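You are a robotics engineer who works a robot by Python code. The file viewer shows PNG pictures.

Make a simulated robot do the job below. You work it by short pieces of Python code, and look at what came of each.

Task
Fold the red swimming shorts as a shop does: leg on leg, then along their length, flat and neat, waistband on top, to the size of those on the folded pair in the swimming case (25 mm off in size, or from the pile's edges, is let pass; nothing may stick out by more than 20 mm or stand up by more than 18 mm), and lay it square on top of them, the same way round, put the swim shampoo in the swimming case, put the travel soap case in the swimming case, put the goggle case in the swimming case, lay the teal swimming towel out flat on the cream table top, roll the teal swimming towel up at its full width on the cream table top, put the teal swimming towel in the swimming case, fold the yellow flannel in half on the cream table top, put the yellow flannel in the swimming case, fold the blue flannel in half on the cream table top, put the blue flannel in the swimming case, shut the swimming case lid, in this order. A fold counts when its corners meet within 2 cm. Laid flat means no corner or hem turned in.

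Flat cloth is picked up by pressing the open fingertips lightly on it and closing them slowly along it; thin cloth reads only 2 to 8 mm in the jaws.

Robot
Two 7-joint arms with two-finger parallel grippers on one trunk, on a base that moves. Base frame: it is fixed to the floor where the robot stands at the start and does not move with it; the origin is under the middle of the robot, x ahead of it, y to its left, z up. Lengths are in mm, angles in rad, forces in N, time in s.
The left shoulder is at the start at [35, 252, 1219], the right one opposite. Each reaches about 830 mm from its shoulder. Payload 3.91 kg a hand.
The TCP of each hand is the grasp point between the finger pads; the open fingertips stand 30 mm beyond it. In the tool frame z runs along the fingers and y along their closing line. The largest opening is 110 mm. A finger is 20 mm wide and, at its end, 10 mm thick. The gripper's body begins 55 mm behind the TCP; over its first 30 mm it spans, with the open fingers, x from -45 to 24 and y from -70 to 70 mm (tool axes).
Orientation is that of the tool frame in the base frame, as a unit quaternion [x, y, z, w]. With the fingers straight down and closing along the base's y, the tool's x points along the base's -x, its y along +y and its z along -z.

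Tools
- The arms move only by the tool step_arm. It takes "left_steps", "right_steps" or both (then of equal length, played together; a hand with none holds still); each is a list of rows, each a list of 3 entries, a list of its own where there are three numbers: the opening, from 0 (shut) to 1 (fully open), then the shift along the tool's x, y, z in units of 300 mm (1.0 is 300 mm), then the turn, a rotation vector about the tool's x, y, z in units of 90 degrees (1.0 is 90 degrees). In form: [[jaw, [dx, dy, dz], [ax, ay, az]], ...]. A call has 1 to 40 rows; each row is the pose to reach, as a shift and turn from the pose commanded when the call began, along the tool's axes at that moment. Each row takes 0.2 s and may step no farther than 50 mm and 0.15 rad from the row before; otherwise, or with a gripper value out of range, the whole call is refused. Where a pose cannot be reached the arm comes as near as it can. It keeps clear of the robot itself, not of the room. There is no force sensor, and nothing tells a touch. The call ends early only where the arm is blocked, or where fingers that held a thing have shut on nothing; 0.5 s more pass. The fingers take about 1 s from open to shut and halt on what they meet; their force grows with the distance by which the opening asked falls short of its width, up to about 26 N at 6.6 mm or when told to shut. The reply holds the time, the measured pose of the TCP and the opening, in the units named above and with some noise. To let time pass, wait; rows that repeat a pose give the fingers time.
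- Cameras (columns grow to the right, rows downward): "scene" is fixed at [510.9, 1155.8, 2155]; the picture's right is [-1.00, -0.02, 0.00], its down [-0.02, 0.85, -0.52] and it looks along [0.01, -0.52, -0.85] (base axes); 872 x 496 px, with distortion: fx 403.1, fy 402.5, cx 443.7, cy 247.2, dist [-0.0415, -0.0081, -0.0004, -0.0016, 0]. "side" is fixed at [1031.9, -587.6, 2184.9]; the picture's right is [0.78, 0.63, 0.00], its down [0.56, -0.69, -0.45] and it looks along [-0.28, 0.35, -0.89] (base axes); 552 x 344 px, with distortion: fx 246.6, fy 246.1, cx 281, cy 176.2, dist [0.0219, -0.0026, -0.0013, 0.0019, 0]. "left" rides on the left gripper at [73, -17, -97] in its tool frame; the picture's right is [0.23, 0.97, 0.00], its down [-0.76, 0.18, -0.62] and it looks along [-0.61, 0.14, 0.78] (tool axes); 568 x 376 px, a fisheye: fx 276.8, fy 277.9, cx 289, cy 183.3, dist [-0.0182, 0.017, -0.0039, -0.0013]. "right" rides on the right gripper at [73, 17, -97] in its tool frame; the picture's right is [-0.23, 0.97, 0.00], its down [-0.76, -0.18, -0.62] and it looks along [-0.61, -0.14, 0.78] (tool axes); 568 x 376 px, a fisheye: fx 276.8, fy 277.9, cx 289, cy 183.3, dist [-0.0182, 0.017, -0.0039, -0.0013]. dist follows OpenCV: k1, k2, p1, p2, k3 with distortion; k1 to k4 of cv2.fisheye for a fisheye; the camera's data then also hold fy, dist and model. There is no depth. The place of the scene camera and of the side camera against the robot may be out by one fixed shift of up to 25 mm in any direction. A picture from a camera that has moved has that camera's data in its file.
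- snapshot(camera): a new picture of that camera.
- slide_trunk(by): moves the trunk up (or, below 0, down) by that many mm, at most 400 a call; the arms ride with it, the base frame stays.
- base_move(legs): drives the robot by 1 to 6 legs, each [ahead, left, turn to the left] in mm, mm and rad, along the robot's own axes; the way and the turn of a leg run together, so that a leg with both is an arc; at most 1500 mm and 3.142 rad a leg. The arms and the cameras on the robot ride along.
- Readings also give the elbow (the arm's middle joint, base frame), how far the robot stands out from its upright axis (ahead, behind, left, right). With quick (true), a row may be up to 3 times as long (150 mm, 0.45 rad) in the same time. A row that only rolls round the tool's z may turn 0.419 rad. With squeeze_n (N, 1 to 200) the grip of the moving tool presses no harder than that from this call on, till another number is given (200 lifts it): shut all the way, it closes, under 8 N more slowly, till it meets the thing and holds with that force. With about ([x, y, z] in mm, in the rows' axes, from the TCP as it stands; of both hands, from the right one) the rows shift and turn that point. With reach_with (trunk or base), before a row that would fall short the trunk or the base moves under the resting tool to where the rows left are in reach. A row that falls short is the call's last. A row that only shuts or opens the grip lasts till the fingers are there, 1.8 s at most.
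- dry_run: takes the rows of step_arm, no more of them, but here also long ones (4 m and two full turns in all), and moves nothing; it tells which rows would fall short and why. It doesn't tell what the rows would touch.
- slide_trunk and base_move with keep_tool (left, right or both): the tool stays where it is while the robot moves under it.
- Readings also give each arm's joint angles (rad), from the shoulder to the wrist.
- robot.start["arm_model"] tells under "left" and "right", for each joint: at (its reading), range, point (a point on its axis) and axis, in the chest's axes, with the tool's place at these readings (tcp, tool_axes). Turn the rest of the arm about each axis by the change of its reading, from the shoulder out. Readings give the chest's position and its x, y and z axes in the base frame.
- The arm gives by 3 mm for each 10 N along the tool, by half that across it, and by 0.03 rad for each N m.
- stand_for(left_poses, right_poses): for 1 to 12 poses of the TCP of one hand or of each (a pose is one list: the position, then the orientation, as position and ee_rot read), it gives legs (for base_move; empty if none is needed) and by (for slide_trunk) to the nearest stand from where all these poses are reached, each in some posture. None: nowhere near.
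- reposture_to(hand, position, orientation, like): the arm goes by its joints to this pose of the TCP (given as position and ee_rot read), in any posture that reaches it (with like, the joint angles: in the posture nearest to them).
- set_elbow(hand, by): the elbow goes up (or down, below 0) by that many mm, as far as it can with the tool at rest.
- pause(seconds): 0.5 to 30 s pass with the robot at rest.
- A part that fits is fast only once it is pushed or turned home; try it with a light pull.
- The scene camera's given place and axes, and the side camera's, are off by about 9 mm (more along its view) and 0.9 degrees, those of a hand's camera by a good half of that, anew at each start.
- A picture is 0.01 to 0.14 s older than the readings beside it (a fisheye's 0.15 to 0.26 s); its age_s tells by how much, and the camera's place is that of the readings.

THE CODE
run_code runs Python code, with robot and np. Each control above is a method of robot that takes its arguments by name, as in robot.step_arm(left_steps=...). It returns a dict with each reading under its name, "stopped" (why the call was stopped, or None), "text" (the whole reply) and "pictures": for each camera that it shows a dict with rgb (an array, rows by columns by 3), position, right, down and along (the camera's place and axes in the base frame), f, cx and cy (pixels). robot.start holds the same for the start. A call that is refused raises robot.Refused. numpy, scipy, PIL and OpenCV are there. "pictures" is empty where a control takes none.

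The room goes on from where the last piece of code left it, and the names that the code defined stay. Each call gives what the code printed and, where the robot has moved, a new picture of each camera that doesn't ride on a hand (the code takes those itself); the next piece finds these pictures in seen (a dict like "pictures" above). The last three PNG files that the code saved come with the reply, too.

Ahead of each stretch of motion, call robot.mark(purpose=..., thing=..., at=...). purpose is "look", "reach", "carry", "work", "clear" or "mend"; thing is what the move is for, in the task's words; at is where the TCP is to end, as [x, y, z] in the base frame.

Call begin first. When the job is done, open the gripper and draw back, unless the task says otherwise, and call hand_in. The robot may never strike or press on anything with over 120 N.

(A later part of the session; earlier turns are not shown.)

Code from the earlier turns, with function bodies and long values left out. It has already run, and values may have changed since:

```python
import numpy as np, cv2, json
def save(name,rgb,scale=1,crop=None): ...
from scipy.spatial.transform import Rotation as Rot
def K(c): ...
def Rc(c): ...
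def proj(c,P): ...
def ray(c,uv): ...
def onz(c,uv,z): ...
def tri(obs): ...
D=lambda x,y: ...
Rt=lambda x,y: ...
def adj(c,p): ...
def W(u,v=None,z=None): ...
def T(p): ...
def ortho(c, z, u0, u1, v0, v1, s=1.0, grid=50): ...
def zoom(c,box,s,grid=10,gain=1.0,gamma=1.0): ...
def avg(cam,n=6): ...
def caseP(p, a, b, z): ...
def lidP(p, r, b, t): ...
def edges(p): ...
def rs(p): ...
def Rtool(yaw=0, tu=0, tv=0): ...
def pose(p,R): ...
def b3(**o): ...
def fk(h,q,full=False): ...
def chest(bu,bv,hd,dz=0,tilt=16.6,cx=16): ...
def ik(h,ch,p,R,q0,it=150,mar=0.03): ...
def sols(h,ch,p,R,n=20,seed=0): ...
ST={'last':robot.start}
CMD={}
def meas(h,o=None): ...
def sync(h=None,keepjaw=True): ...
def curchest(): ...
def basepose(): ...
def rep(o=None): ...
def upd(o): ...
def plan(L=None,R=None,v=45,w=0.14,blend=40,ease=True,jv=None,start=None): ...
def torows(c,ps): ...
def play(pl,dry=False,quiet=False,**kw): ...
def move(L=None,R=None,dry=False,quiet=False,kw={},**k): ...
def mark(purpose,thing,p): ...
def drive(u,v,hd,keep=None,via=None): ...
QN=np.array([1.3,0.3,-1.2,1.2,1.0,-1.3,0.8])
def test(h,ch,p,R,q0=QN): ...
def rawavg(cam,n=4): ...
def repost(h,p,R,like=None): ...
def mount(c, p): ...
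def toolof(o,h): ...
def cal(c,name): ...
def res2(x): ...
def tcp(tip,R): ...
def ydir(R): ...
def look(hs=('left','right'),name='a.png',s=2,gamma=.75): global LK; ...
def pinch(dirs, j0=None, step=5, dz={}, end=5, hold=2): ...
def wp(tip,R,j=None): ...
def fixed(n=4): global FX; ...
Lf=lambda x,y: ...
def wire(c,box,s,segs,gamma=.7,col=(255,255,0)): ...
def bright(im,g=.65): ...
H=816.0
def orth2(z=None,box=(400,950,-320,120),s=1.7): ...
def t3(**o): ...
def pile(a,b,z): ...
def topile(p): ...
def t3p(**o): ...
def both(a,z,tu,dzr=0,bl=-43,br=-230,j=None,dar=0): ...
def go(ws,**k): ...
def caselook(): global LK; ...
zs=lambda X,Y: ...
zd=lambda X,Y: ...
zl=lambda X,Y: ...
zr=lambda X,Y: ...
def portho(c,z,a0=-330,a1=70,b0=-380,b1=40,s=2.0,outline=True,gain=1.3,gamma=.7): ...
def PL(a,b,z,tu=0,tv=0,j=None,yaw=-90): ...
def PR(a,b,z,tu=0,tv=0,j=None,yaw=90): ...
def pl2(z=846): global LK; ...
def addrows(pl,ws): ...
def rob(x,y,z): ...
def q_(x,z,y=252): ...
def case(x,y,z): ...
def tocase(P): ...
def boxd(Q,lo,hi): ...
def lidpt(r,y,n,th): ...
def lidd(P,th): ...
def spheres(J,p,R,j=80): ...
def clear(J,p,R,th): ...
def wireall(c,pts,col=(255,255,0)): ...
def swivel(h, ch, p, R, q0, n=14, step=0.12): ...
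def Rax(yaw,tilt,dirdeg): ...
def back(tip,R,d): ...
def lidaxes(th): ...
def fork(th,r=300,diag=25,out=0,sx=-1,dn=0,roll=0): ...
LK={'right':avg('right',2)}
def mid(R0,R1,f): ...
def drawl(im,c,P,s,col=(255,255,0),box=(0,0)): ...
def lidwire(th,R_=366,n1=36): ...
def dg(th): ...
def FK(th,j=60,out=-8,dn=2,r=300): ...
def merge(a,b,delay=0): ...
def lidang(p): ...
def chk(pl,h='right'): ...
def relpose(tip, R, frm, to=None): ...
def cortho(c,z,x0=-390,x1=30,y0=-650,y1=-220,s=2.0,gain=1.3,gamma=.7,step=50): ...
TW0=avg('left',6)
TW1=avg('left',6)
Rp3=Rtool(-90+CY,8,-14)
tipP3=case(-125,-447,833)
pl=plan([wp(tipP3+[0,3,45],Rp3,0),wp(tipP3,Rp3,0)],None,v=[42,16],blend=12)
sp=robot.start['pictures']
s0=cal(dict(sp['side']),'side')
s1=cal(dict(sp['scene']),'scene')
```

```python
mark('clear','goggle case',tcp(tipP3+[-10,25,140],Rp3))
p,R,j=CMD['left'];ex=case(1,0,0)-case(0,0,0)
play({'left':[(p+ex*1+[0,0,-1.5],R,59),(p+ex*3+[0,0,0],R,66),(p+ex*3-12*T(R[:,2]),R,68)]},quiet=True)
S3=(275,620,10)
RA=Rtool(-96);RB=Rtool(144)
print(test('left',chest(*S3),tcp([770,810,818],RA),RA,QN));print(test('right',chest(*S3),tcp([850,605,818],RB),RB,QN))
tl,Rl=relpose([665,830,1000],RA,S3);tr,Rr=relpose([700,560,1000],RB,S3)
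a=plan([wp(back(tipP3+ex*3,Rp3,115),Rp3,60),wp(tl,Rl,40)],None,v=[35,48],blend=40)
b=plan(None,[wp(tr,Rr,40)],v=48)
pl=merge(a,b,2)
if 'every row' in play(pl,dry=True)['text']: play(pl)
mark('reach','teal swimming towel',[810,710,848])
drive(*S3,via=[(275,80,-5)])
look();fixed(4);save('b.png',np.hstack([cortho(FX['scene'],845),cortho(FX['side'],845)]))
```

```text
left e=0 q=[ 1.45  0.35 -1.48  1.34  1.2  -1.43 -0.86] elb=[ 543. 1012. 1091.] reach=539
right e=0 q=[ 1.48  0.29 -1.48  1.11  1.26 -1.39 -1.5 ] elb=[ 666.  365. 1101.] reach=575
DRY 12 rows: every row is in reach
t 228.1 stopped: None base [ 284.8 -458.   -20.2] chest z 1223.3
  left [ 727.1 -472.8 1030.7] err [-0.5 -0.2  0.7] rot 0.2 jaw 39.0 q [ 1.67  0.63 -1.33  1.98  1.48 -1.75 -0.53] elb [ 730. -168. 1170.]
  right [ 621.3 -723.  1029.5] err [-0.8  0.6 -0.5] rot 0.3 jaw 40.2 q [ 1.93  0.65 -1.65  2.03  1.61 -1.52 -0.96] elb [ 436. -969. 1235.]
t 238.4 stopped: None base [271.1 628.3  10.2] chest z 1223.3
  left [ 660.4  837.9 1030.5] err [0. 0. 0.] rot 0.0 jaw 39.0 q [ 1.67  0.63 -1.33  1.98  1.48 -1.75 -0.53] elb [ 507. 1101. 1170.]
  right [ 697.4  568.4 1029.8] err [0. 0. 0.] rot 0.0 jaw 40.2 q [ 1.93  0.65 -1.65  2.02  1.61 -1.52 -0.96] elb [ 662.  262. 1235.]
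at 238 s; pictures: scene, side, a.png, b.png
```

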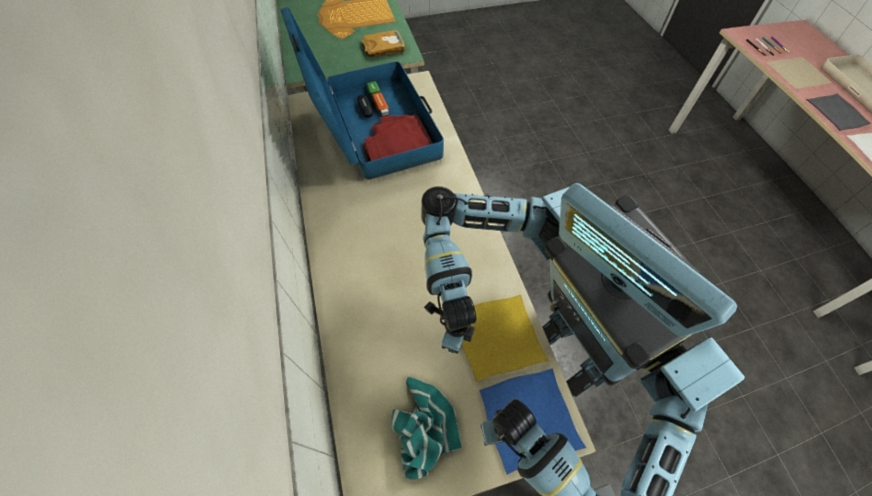

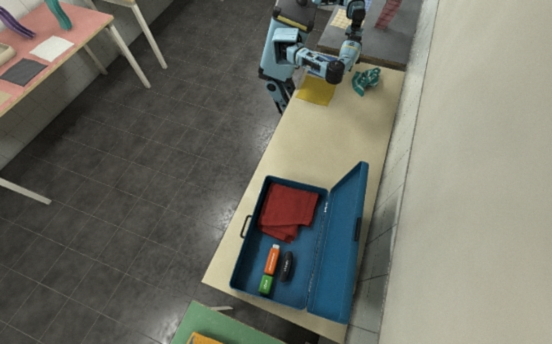

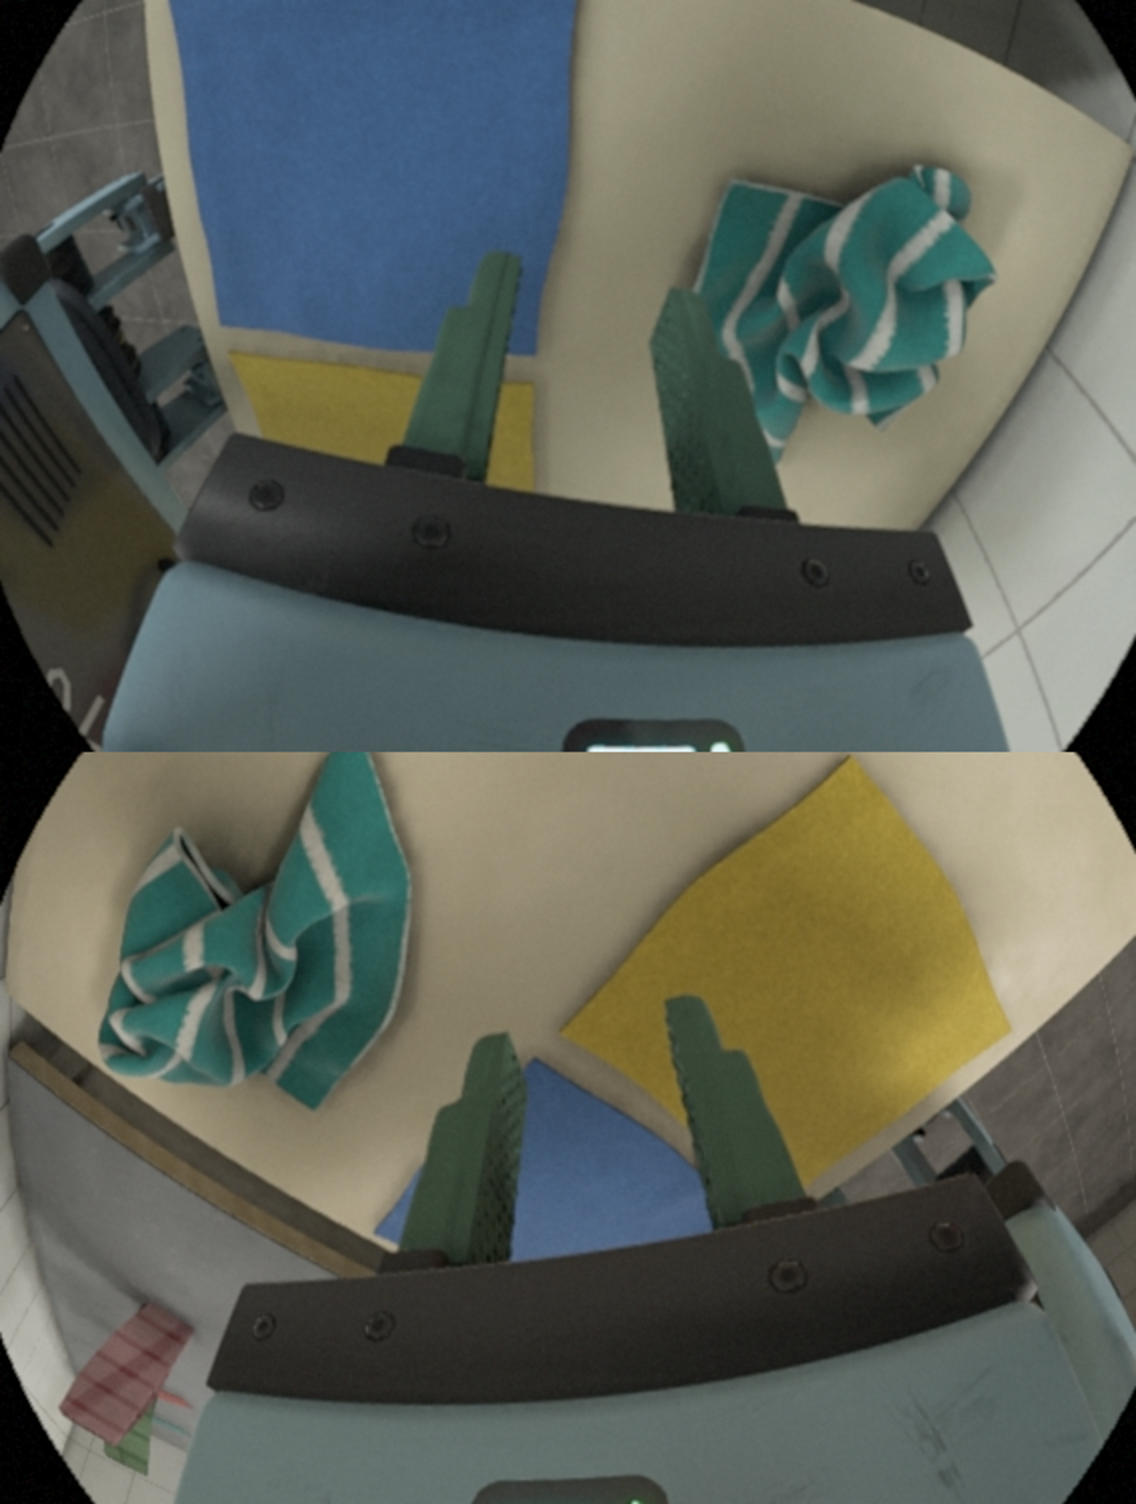

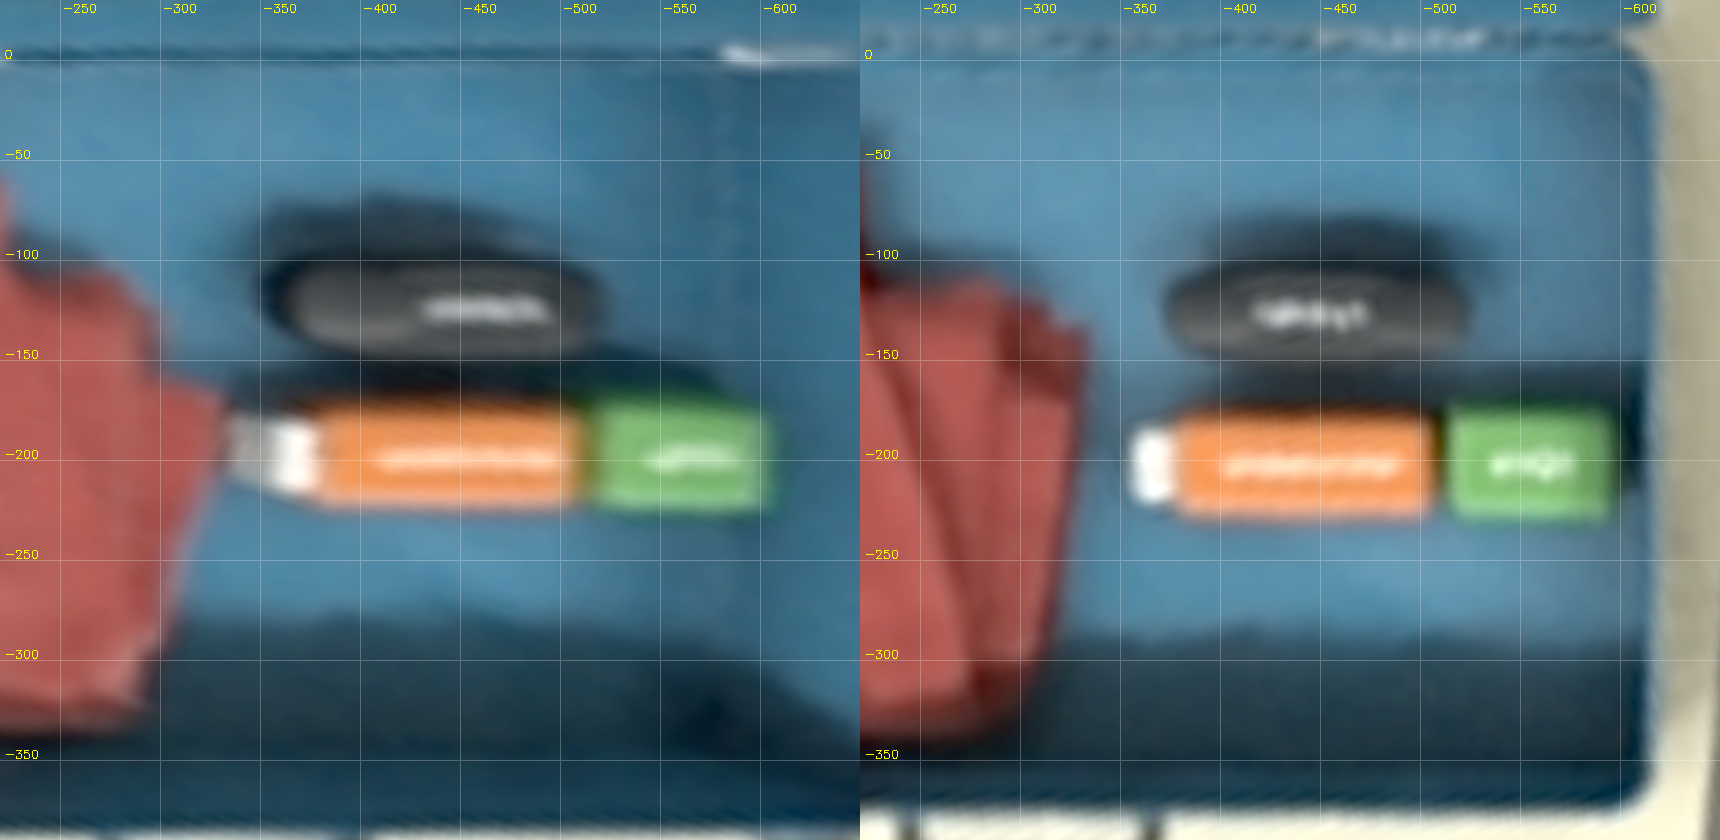

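```python
TW2=dict(LK)
pl=plan([wp([768,808,885],RA,38)],[wp([852,603,885],RB,38)],v=45)
if 'every row' in play(pl,dry=True)['text']: play(pl)
LK={k:avg(k,4) for k in('left','right')}
save('a.png',np.vstack([zoom(LK[h],(60,0,508,240),3,grid=50,gamma=.75,gain=1.2) for h in('left','right')]))
save('b.png',np.hstack([bright(ortho(LK['left'],H+3,700,900,700,900,4,25)),bright(ortho(LK['right'],H+3,750,950,520,720,4,25))]))
for k in LK: print(k,T(LK[k]['position']))
```

```text
DRY 6 rows: every row is in reach
t 240.2 stopped: None base [271.2 628.4  10.2] chest z 1223.3
  left [768.  807.7 914.6] err [ 0.  -0.3 -0.4] rot 0.2 jaw 39.0 q [ 1.55  0.35 -1.44  1.42  1.28 -1.54 -0.81] elb [ 547. 1024. 1121.]
  right [851.2 602.5 915. ] err [-0.8 -0.5  0. ] rot 0.2 jaw 37.2 q [ 1.73  0.37 -1.7   1.24  1.5  -1.36 -1.44] elb [ 681.  352. 1170.]
left [ 755.58  884.84 1010.48]
right [ 903.17  544.65 1010.06]
at 240 s; pictures: scene, side, a.png, b.png
```

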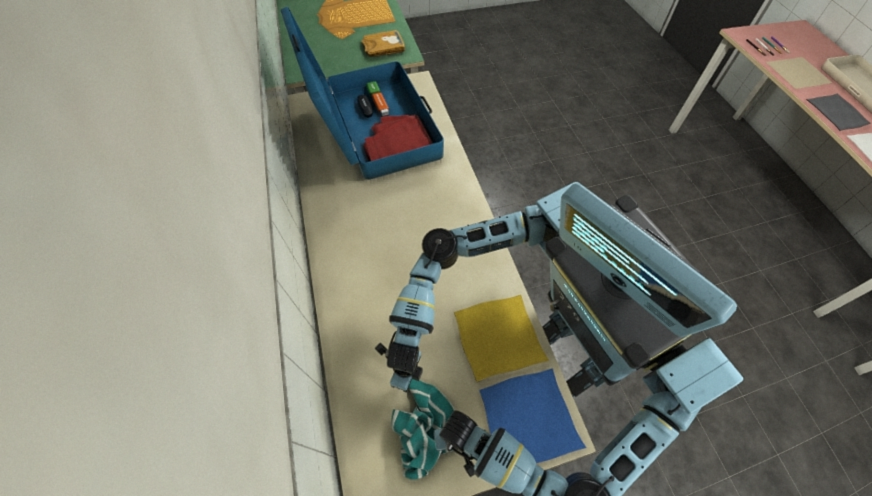

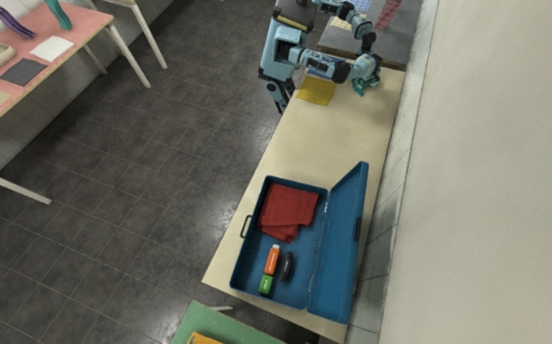

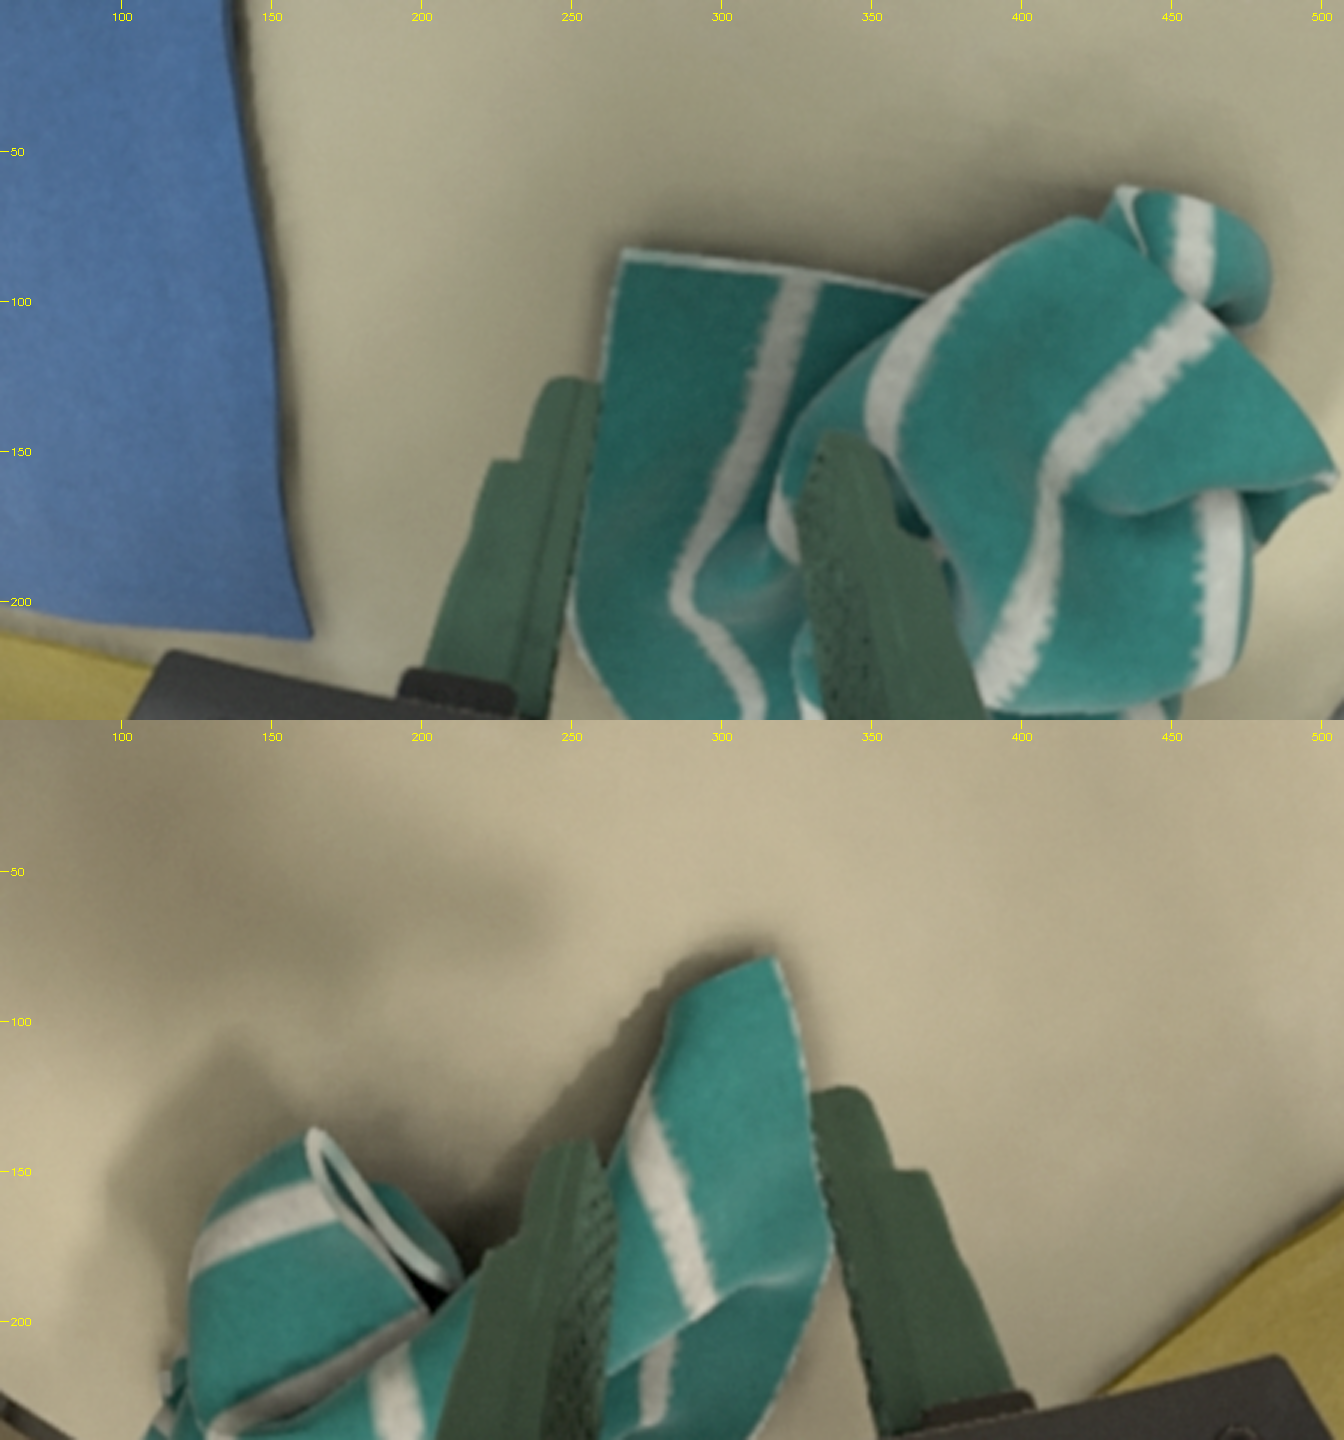

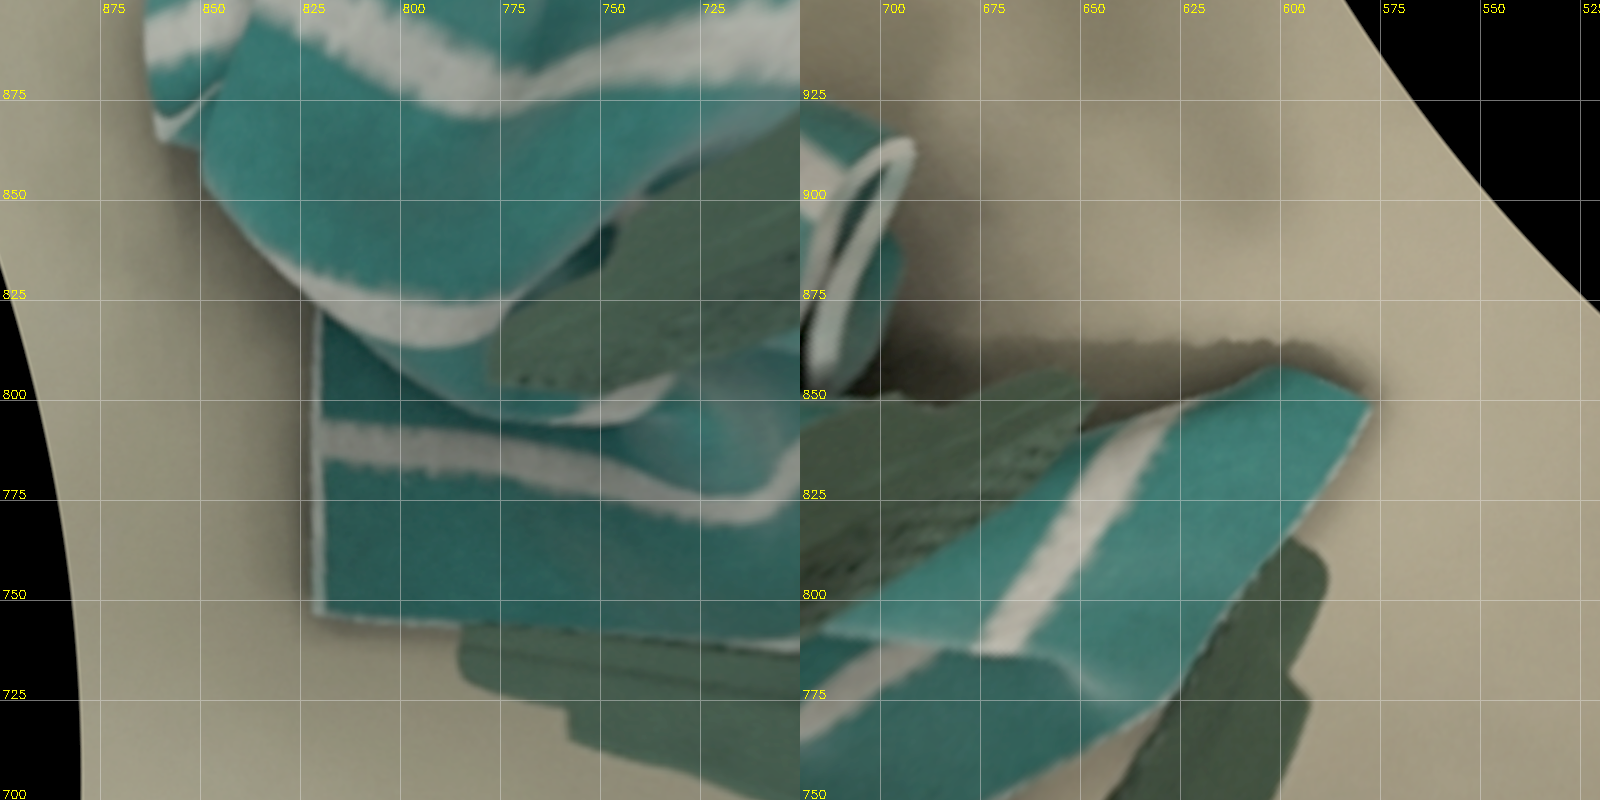

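```python
RA=Rtool(-93.5);RB=Rtool(147)
tA=np.array([762.5,807,816.]);tB=np.array([816,621,814.5])
mark('reach','teal swimming towel',[790,714,846])
move([wp(tA+[0,0,22],RA,32),wp(tA,RA,32)],[wp(tB+[0,0,24],RB,32),wp(tB,RB,32)],v=[32,12],blend=6)
LK={k:avg(k,3) for k in('left','right')}
def handpics(box=(140,20,440,220),s=3,name='a.png'):
    save(name,np.hstack([zoom(LK[h],box,s,grid=0,gamma=.7,gain=1.3) for h in('left','right')]))
handpics()
```

```text
t 241.7 stopped: None base [271.2 628.4  10.2] chest z 1223.6
  left [762.2 806.6 849.2] err [-0.3 -0.4  3.2] rot 0.2 jaw 31.9 q [ 1.46  0.33 -1.49  1.34  1.21 -1.43 -0.8 ] elb [ 540. 1014. 1092.]
  right [816.3 622.1 850.7] err [0.3 1.1 6.2] rot 0.7 jaw 30.2 q [ 1.63  0.33 -1.76  1.28  1.43 -1.25 -1.39] elb [ 676.  364. 1138.]
at 242 s; pictures: scene, side, a.png
```

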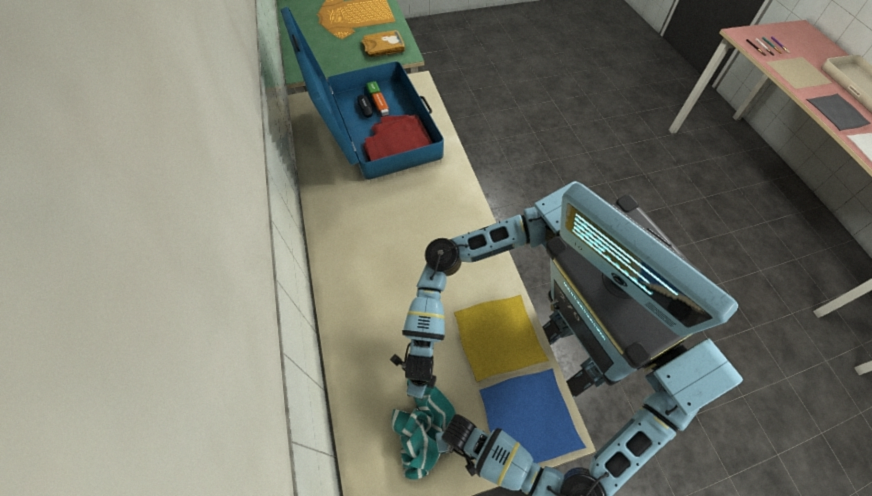

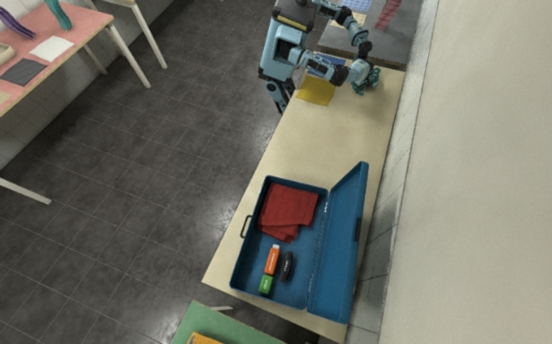

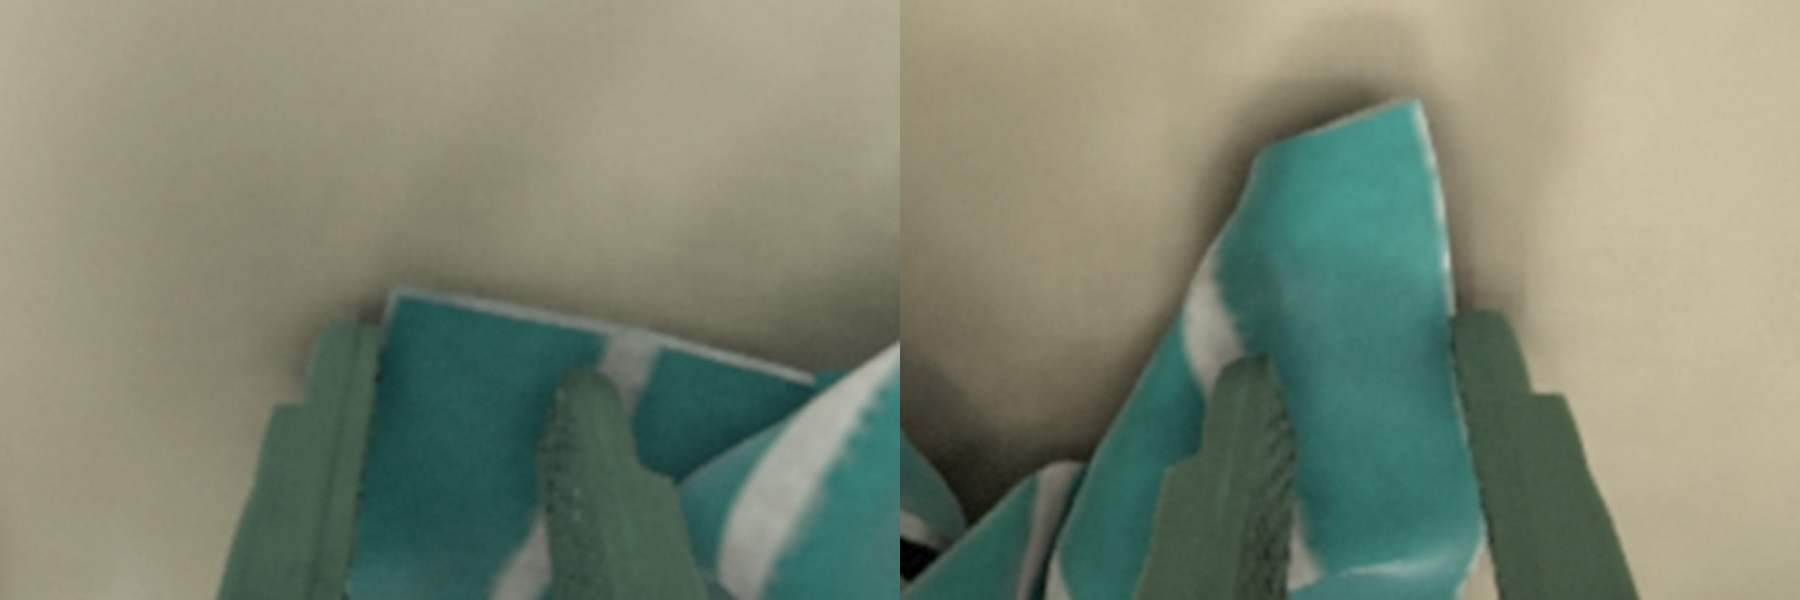

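```python
pinch({'left':-1,'right':1},step=5,dz={'right':1.5})
LK={k:avg(k,3) for k in('left','right')};handpics()
```

```text
t 243.6 stopped: None base [271.2 628.4  10.2] chest z 1223.4
  left [750.1 806.5 849.4] err [ 1.1 -1.4  3.4] rot 0.5 jaw 8.3 q [ 1.45  0.36 -1.5   1.42  1.19 -1.44 -0.75] elb [ 535. 1023. 1090.]
  right [809.2 611.7 850.9] err [0.5 2.  4.9] rot 0.7 jaw 4.6 q [ 1.63  0.37 -1.76  1.35  1.41 -1.25 -1.37] elb [ 675.  349. 1139.]
at 244 s; pictures: scene, side, a.png
```

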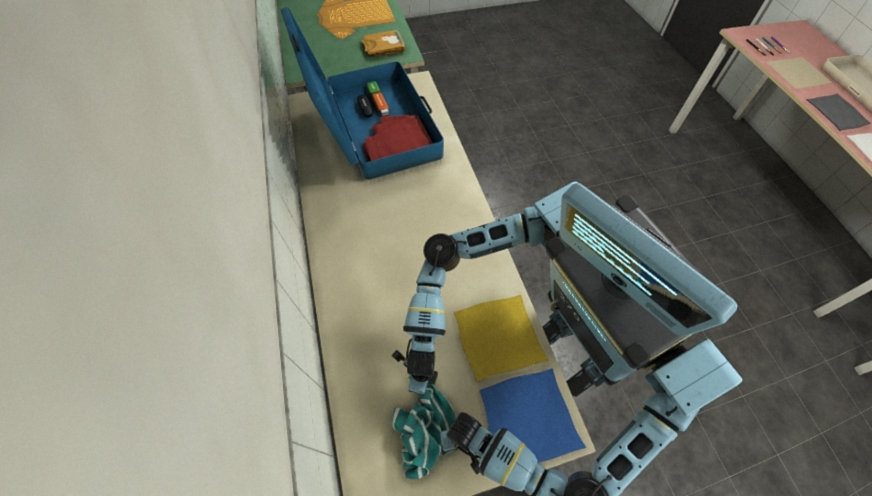

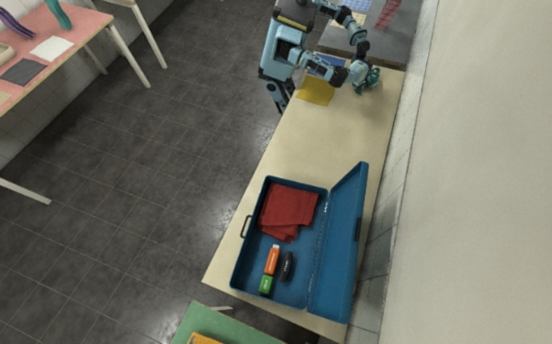

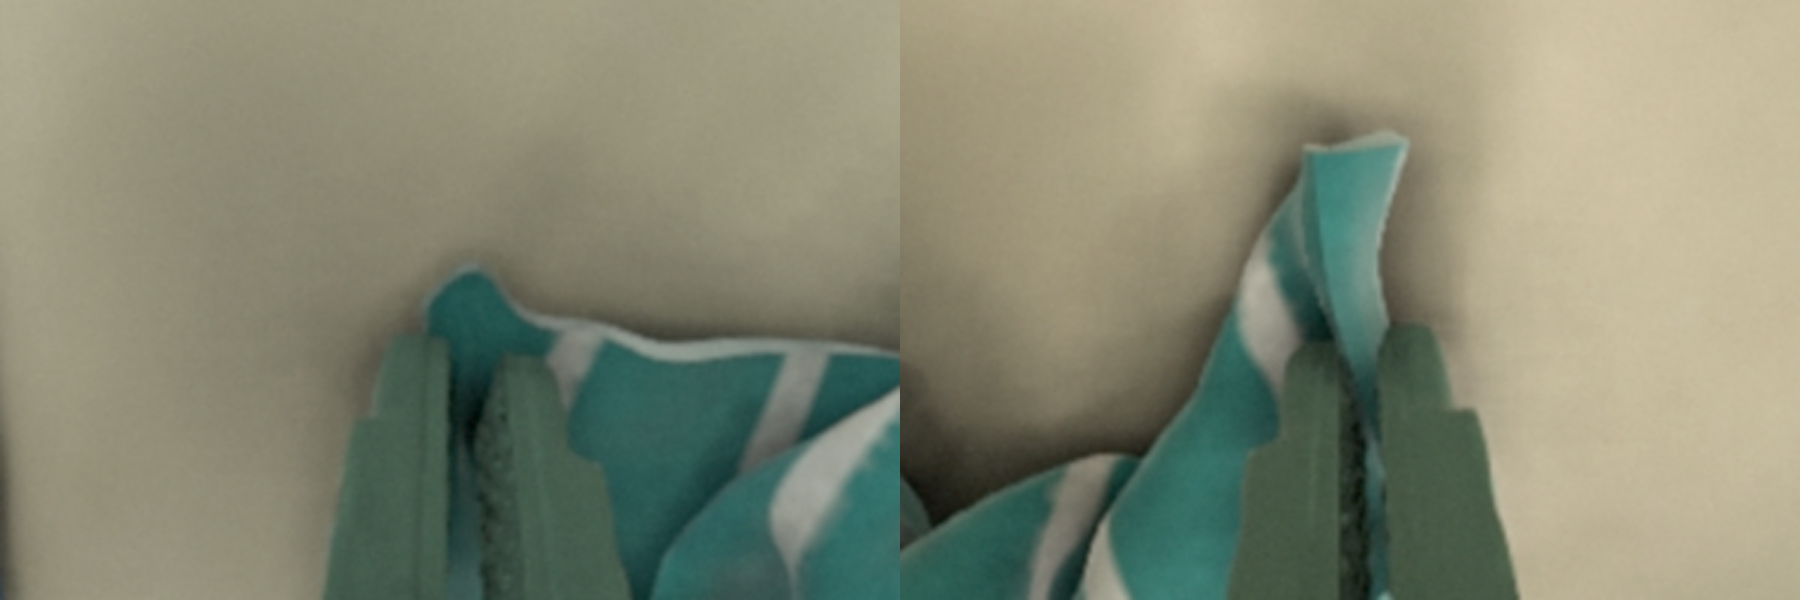

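```python
def pair(u,v,z,tu,half=112,hd=0,j=None,tv=0,dzr=0):
    Rz=Rot.from_euler('z',hd,degrees=True).as_matrix();e=Rz@[0,1,0];c=np.array([u,v,z],float)
    return wp(c+e*half,Rz@Rtool(-90,tu,-tv),j),wp(c-e*half+[0,0,dzr],Rz@Rtool(90,tu,tv),j)
mark('carry','teal swimming towel',[780,722,1370])
pL,RL,_=CMD['left'];pR,RR,_=CMD['right']
w0=((pL+[2,0,35],RL,0),(pR+[0,0,35],Rtool(140),0))
go([w0,pair(805,720,1050,25,110,12),pair(815,725,1360,72,112,10)],v=[25,42,42],blend=40)
fixed(4);look()
save('b.png',np.hstack([zoom(FX['scene'],(300,250,620,496),3,grid=50),zoom(FX['side'],(290,0,420,123),6,grid=20)]))
```

```text
DRY 15 rows: every row is in reach
t 247.9 stopped: None base [271.2 628.4  10.2] chest z 1224.0
  left [ 766.8  829.8 1368.7] err [-0.7 -0.5 -0.6] rot 0.2 jaw 3.6 q [ 2.15  0.53 -1.21  1.99  0.76 -1.68 -0.32] elb [ 514. 1075. 1314.]
  right [ 806.4  609.9 1369.3] err [0.1 0.1 0. ] rot 0.3 jaw 4.2 q [ 2.37  0.58 -1.46  2.    0.88 -1.55 -0.18] elb [ 632.  276. 1363.]
at 249 s; pictures: scene, side, a.png, b.png
```

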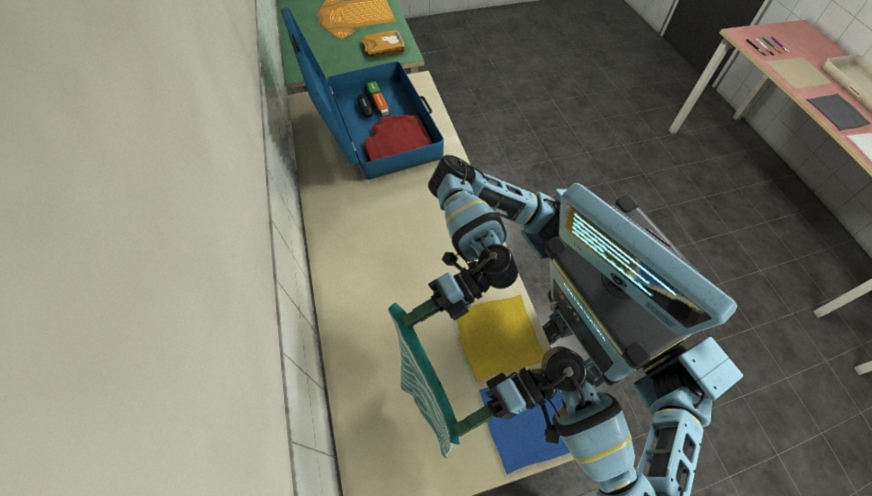

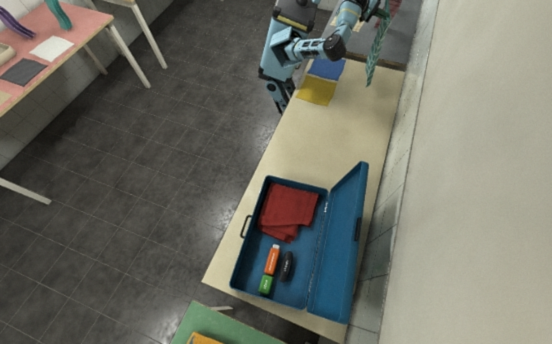

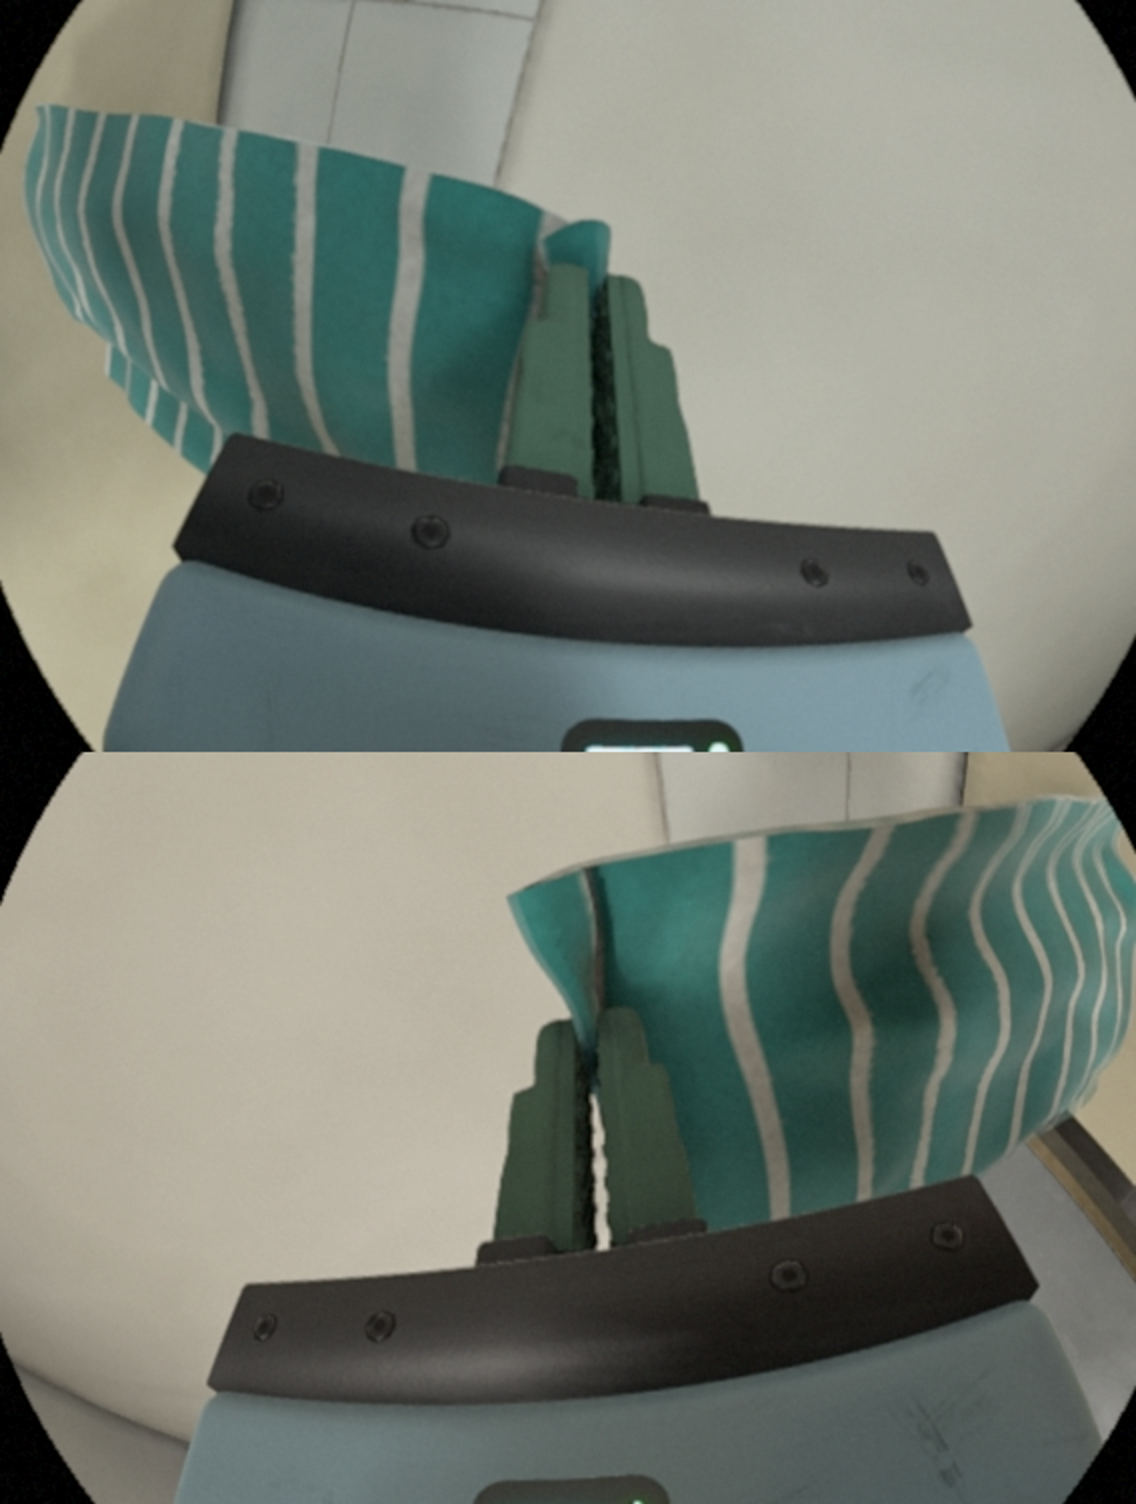

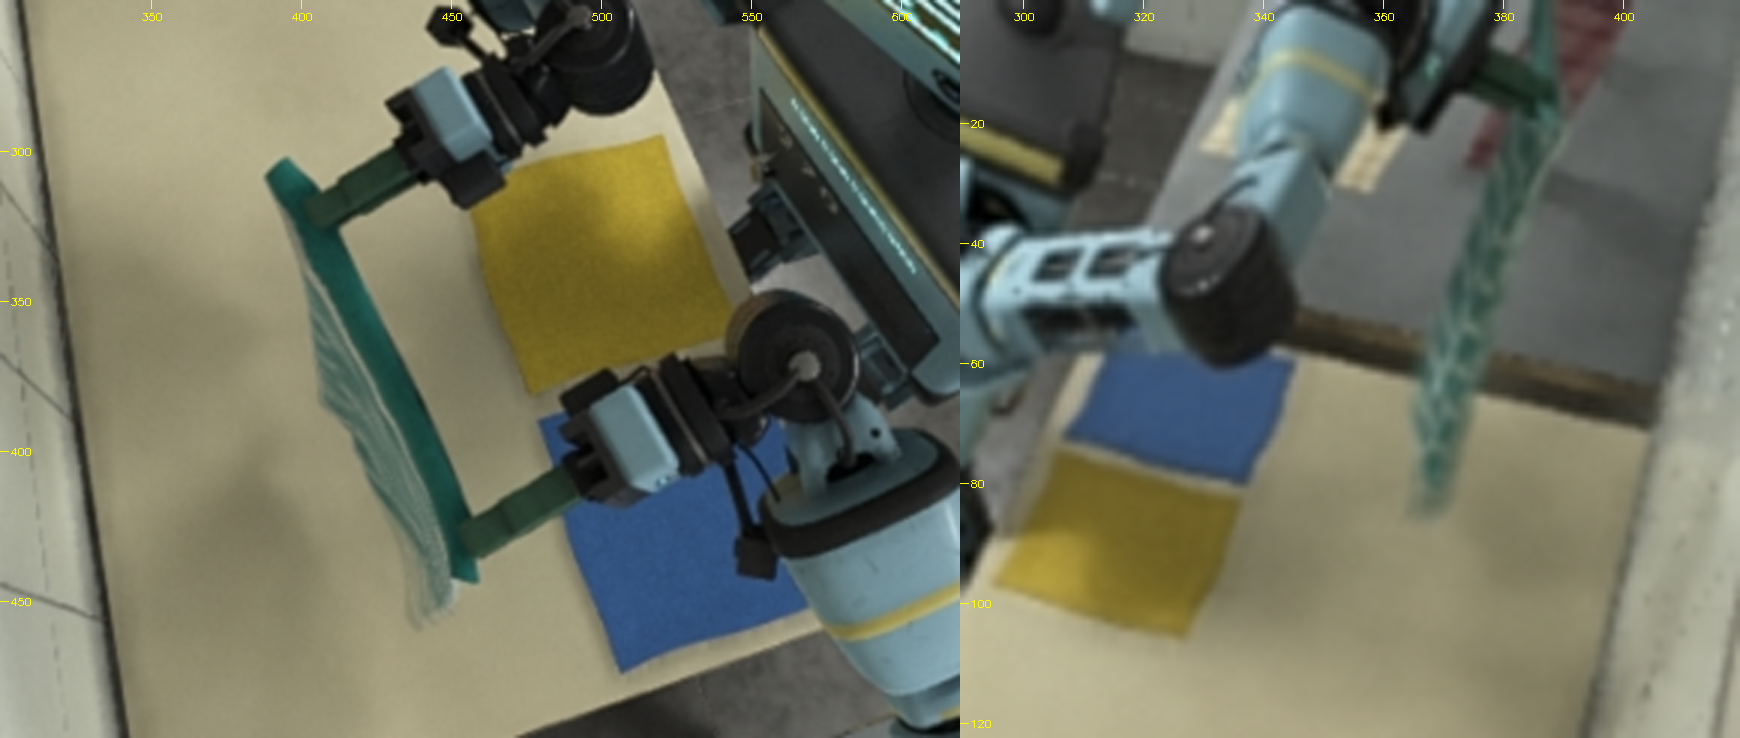

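```python
fixed(1);LK={k:avg(k,1) for k in('left','right')};CC=dict(FX,**LK)
save('a.png',np.hstack([zoom(FX['scene'],(380,290,470,470),5,grid=10),zoom(FX['side'],(350,10,410,100),10,grid=10),zoom(LK['left'],(0,30,120,210),5,grid=10,gamma=.7)]))
print(ST['last']['time'],robot.snapshot(camera='left')['time'])
```

```text
Traceback (most recent call last):
  File "code106", line 3, in <module>
    print(ST['last']['time'],robot.snapshot(camera='left')['time'])
                             ~~~~~~~~~~~~~~~~~~~~~~~~~~~~~^^^^^^^^
KeyError: 'time'
at 254 s; pictures: a.png
```

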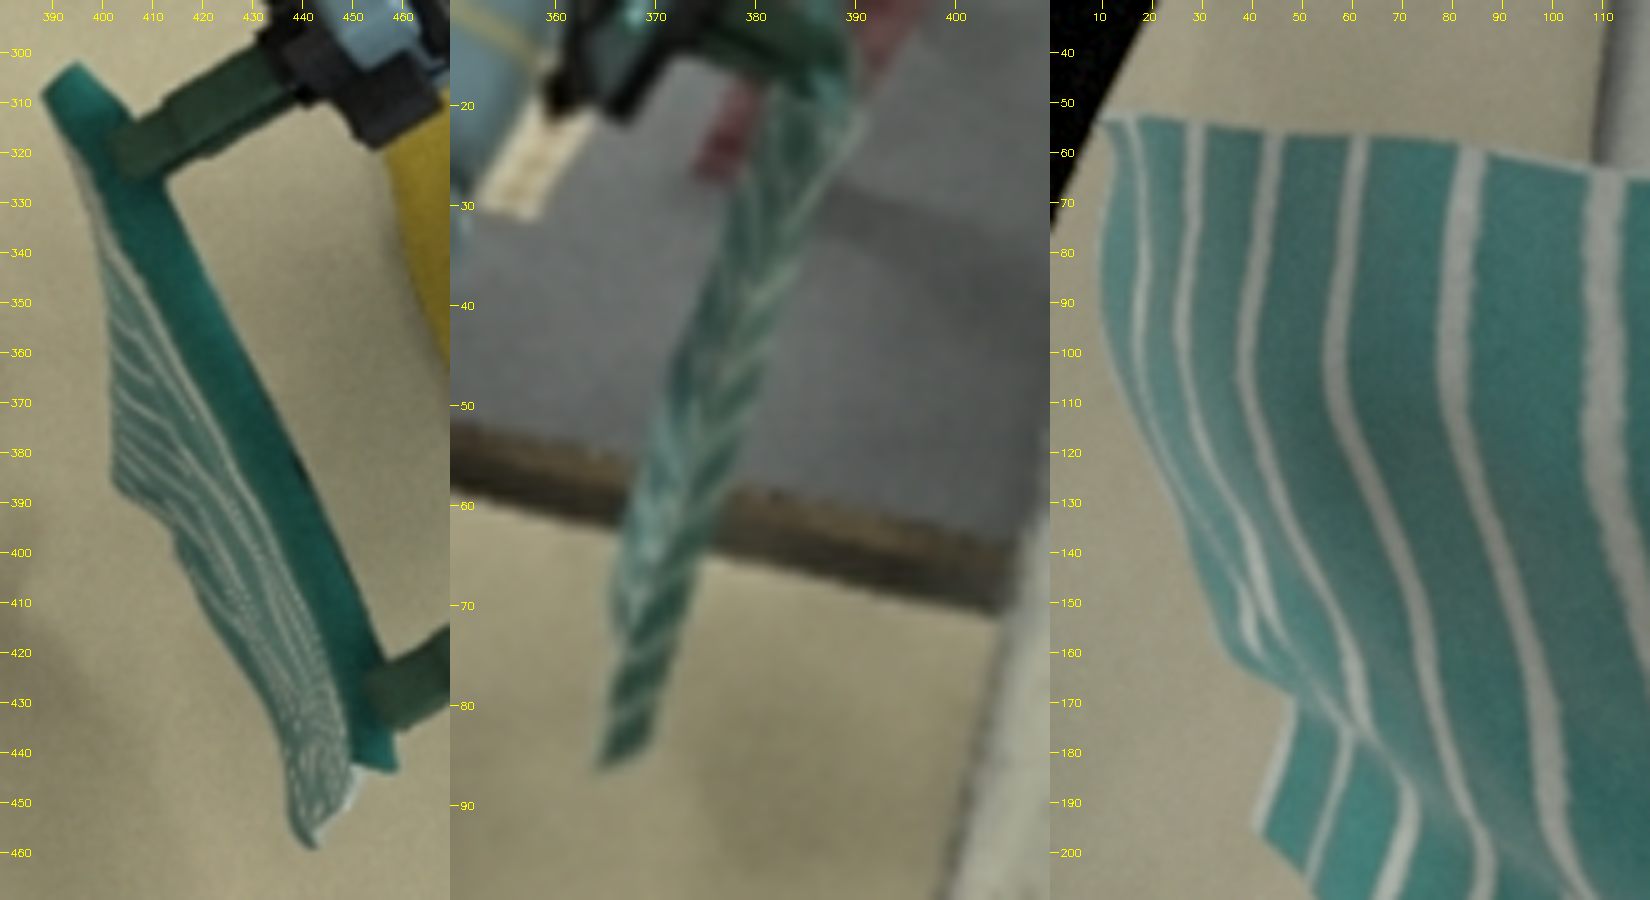

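```python
print(t3(scene=(442,459),left=(9,53)));print(t3(side=(365,86.5),left=(41,196)));print(t3(side=(365,86.5),scene=(402.5,386)))
for bu in(180,220,260):
    ch=chest(bu,70,0)
    for u,z,tu in((1000,1310,80),(900,1230,70),(700,1030,45),(520,870,25),(440,830,15)):
        l,r=pair(u,85,z,tu);q,e,J=ik('left',ch,l[0],l[1],ST['last']['left_joint angles']);print(bu,u,round(e),q.round(1),np.linalg.norm(J[5]-J[1]).round(),end=' | ')
    print()
```

```text
(array([816.32, 840.2 , 903.64]), [2.6, 4.4])
(array([848.6 , 569.74, 916.91]), [0.3, 0.9])
(array([863.95, 618.91, 875.51]), [1.7, 3.9])
180 1000 0 [ 2.   0.2 -1.3  1.   0.5 -0.9 -0.6] 596.0 | 180 900 0 [ 1.9  0.5 -1.4  1.5  0.5 -1.2 -0.4] 502.0 | 180 700 0 [ 1.7  0.7 -1.5  2.2  0.7 -1.6 -0.1] 354.0 | 180 520 0 [ 1.4  0.7 -1.7  2.4  0.6 -1.6  0.2] 288.0 | 180 440 0 [ 1.3  0.6 -1.8  2.5  0.6 -1.7  0.3] 274.0 | 
220 1000 0 [ 2.   0.3 -1.3  1.2  0.4 -1.  -0.5] 558.0 | 220 900 0 [ 1.9  0.5 -1.4  1.7  0.5 -1.3 -0.3] 464.0 | 220 700 0 [ 1.7  0.7 -1.5  2.3  0.6 -1.7 -0. ] 317.0 | 220 520 8 [ 1.5  0.6 -1.9  2.5  0.5 -1.7  0.4] 265.0 | 220 440 21 [ 1.3  0.6 -1.9  2.5  0.5 -1.7  0.4] 265.0 | 
260 1000 0 [ 2.   0.4 -1.3  1.4  0.4 -1.1 -0.4] 520.0 | 260 900 0 [ 1.9  0.6 -1.4  1.9  0.5 -1.4 -0.3] 426.0 | 260 700 0 [ 1.7  0.7 -1.5  2.4  0.6 -1.7  0.1] 281.0 | 260 520 45 [ 1.4  0.6 -2.   2.5  0.5 -1.8  0.5] 265.0 | 260 440 48 [ 1.2  0.6 -2.   2.5  0.4 -1.8  0.5] 265.0 |
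at 254 s; pictures: none, as the robot has not moved
```

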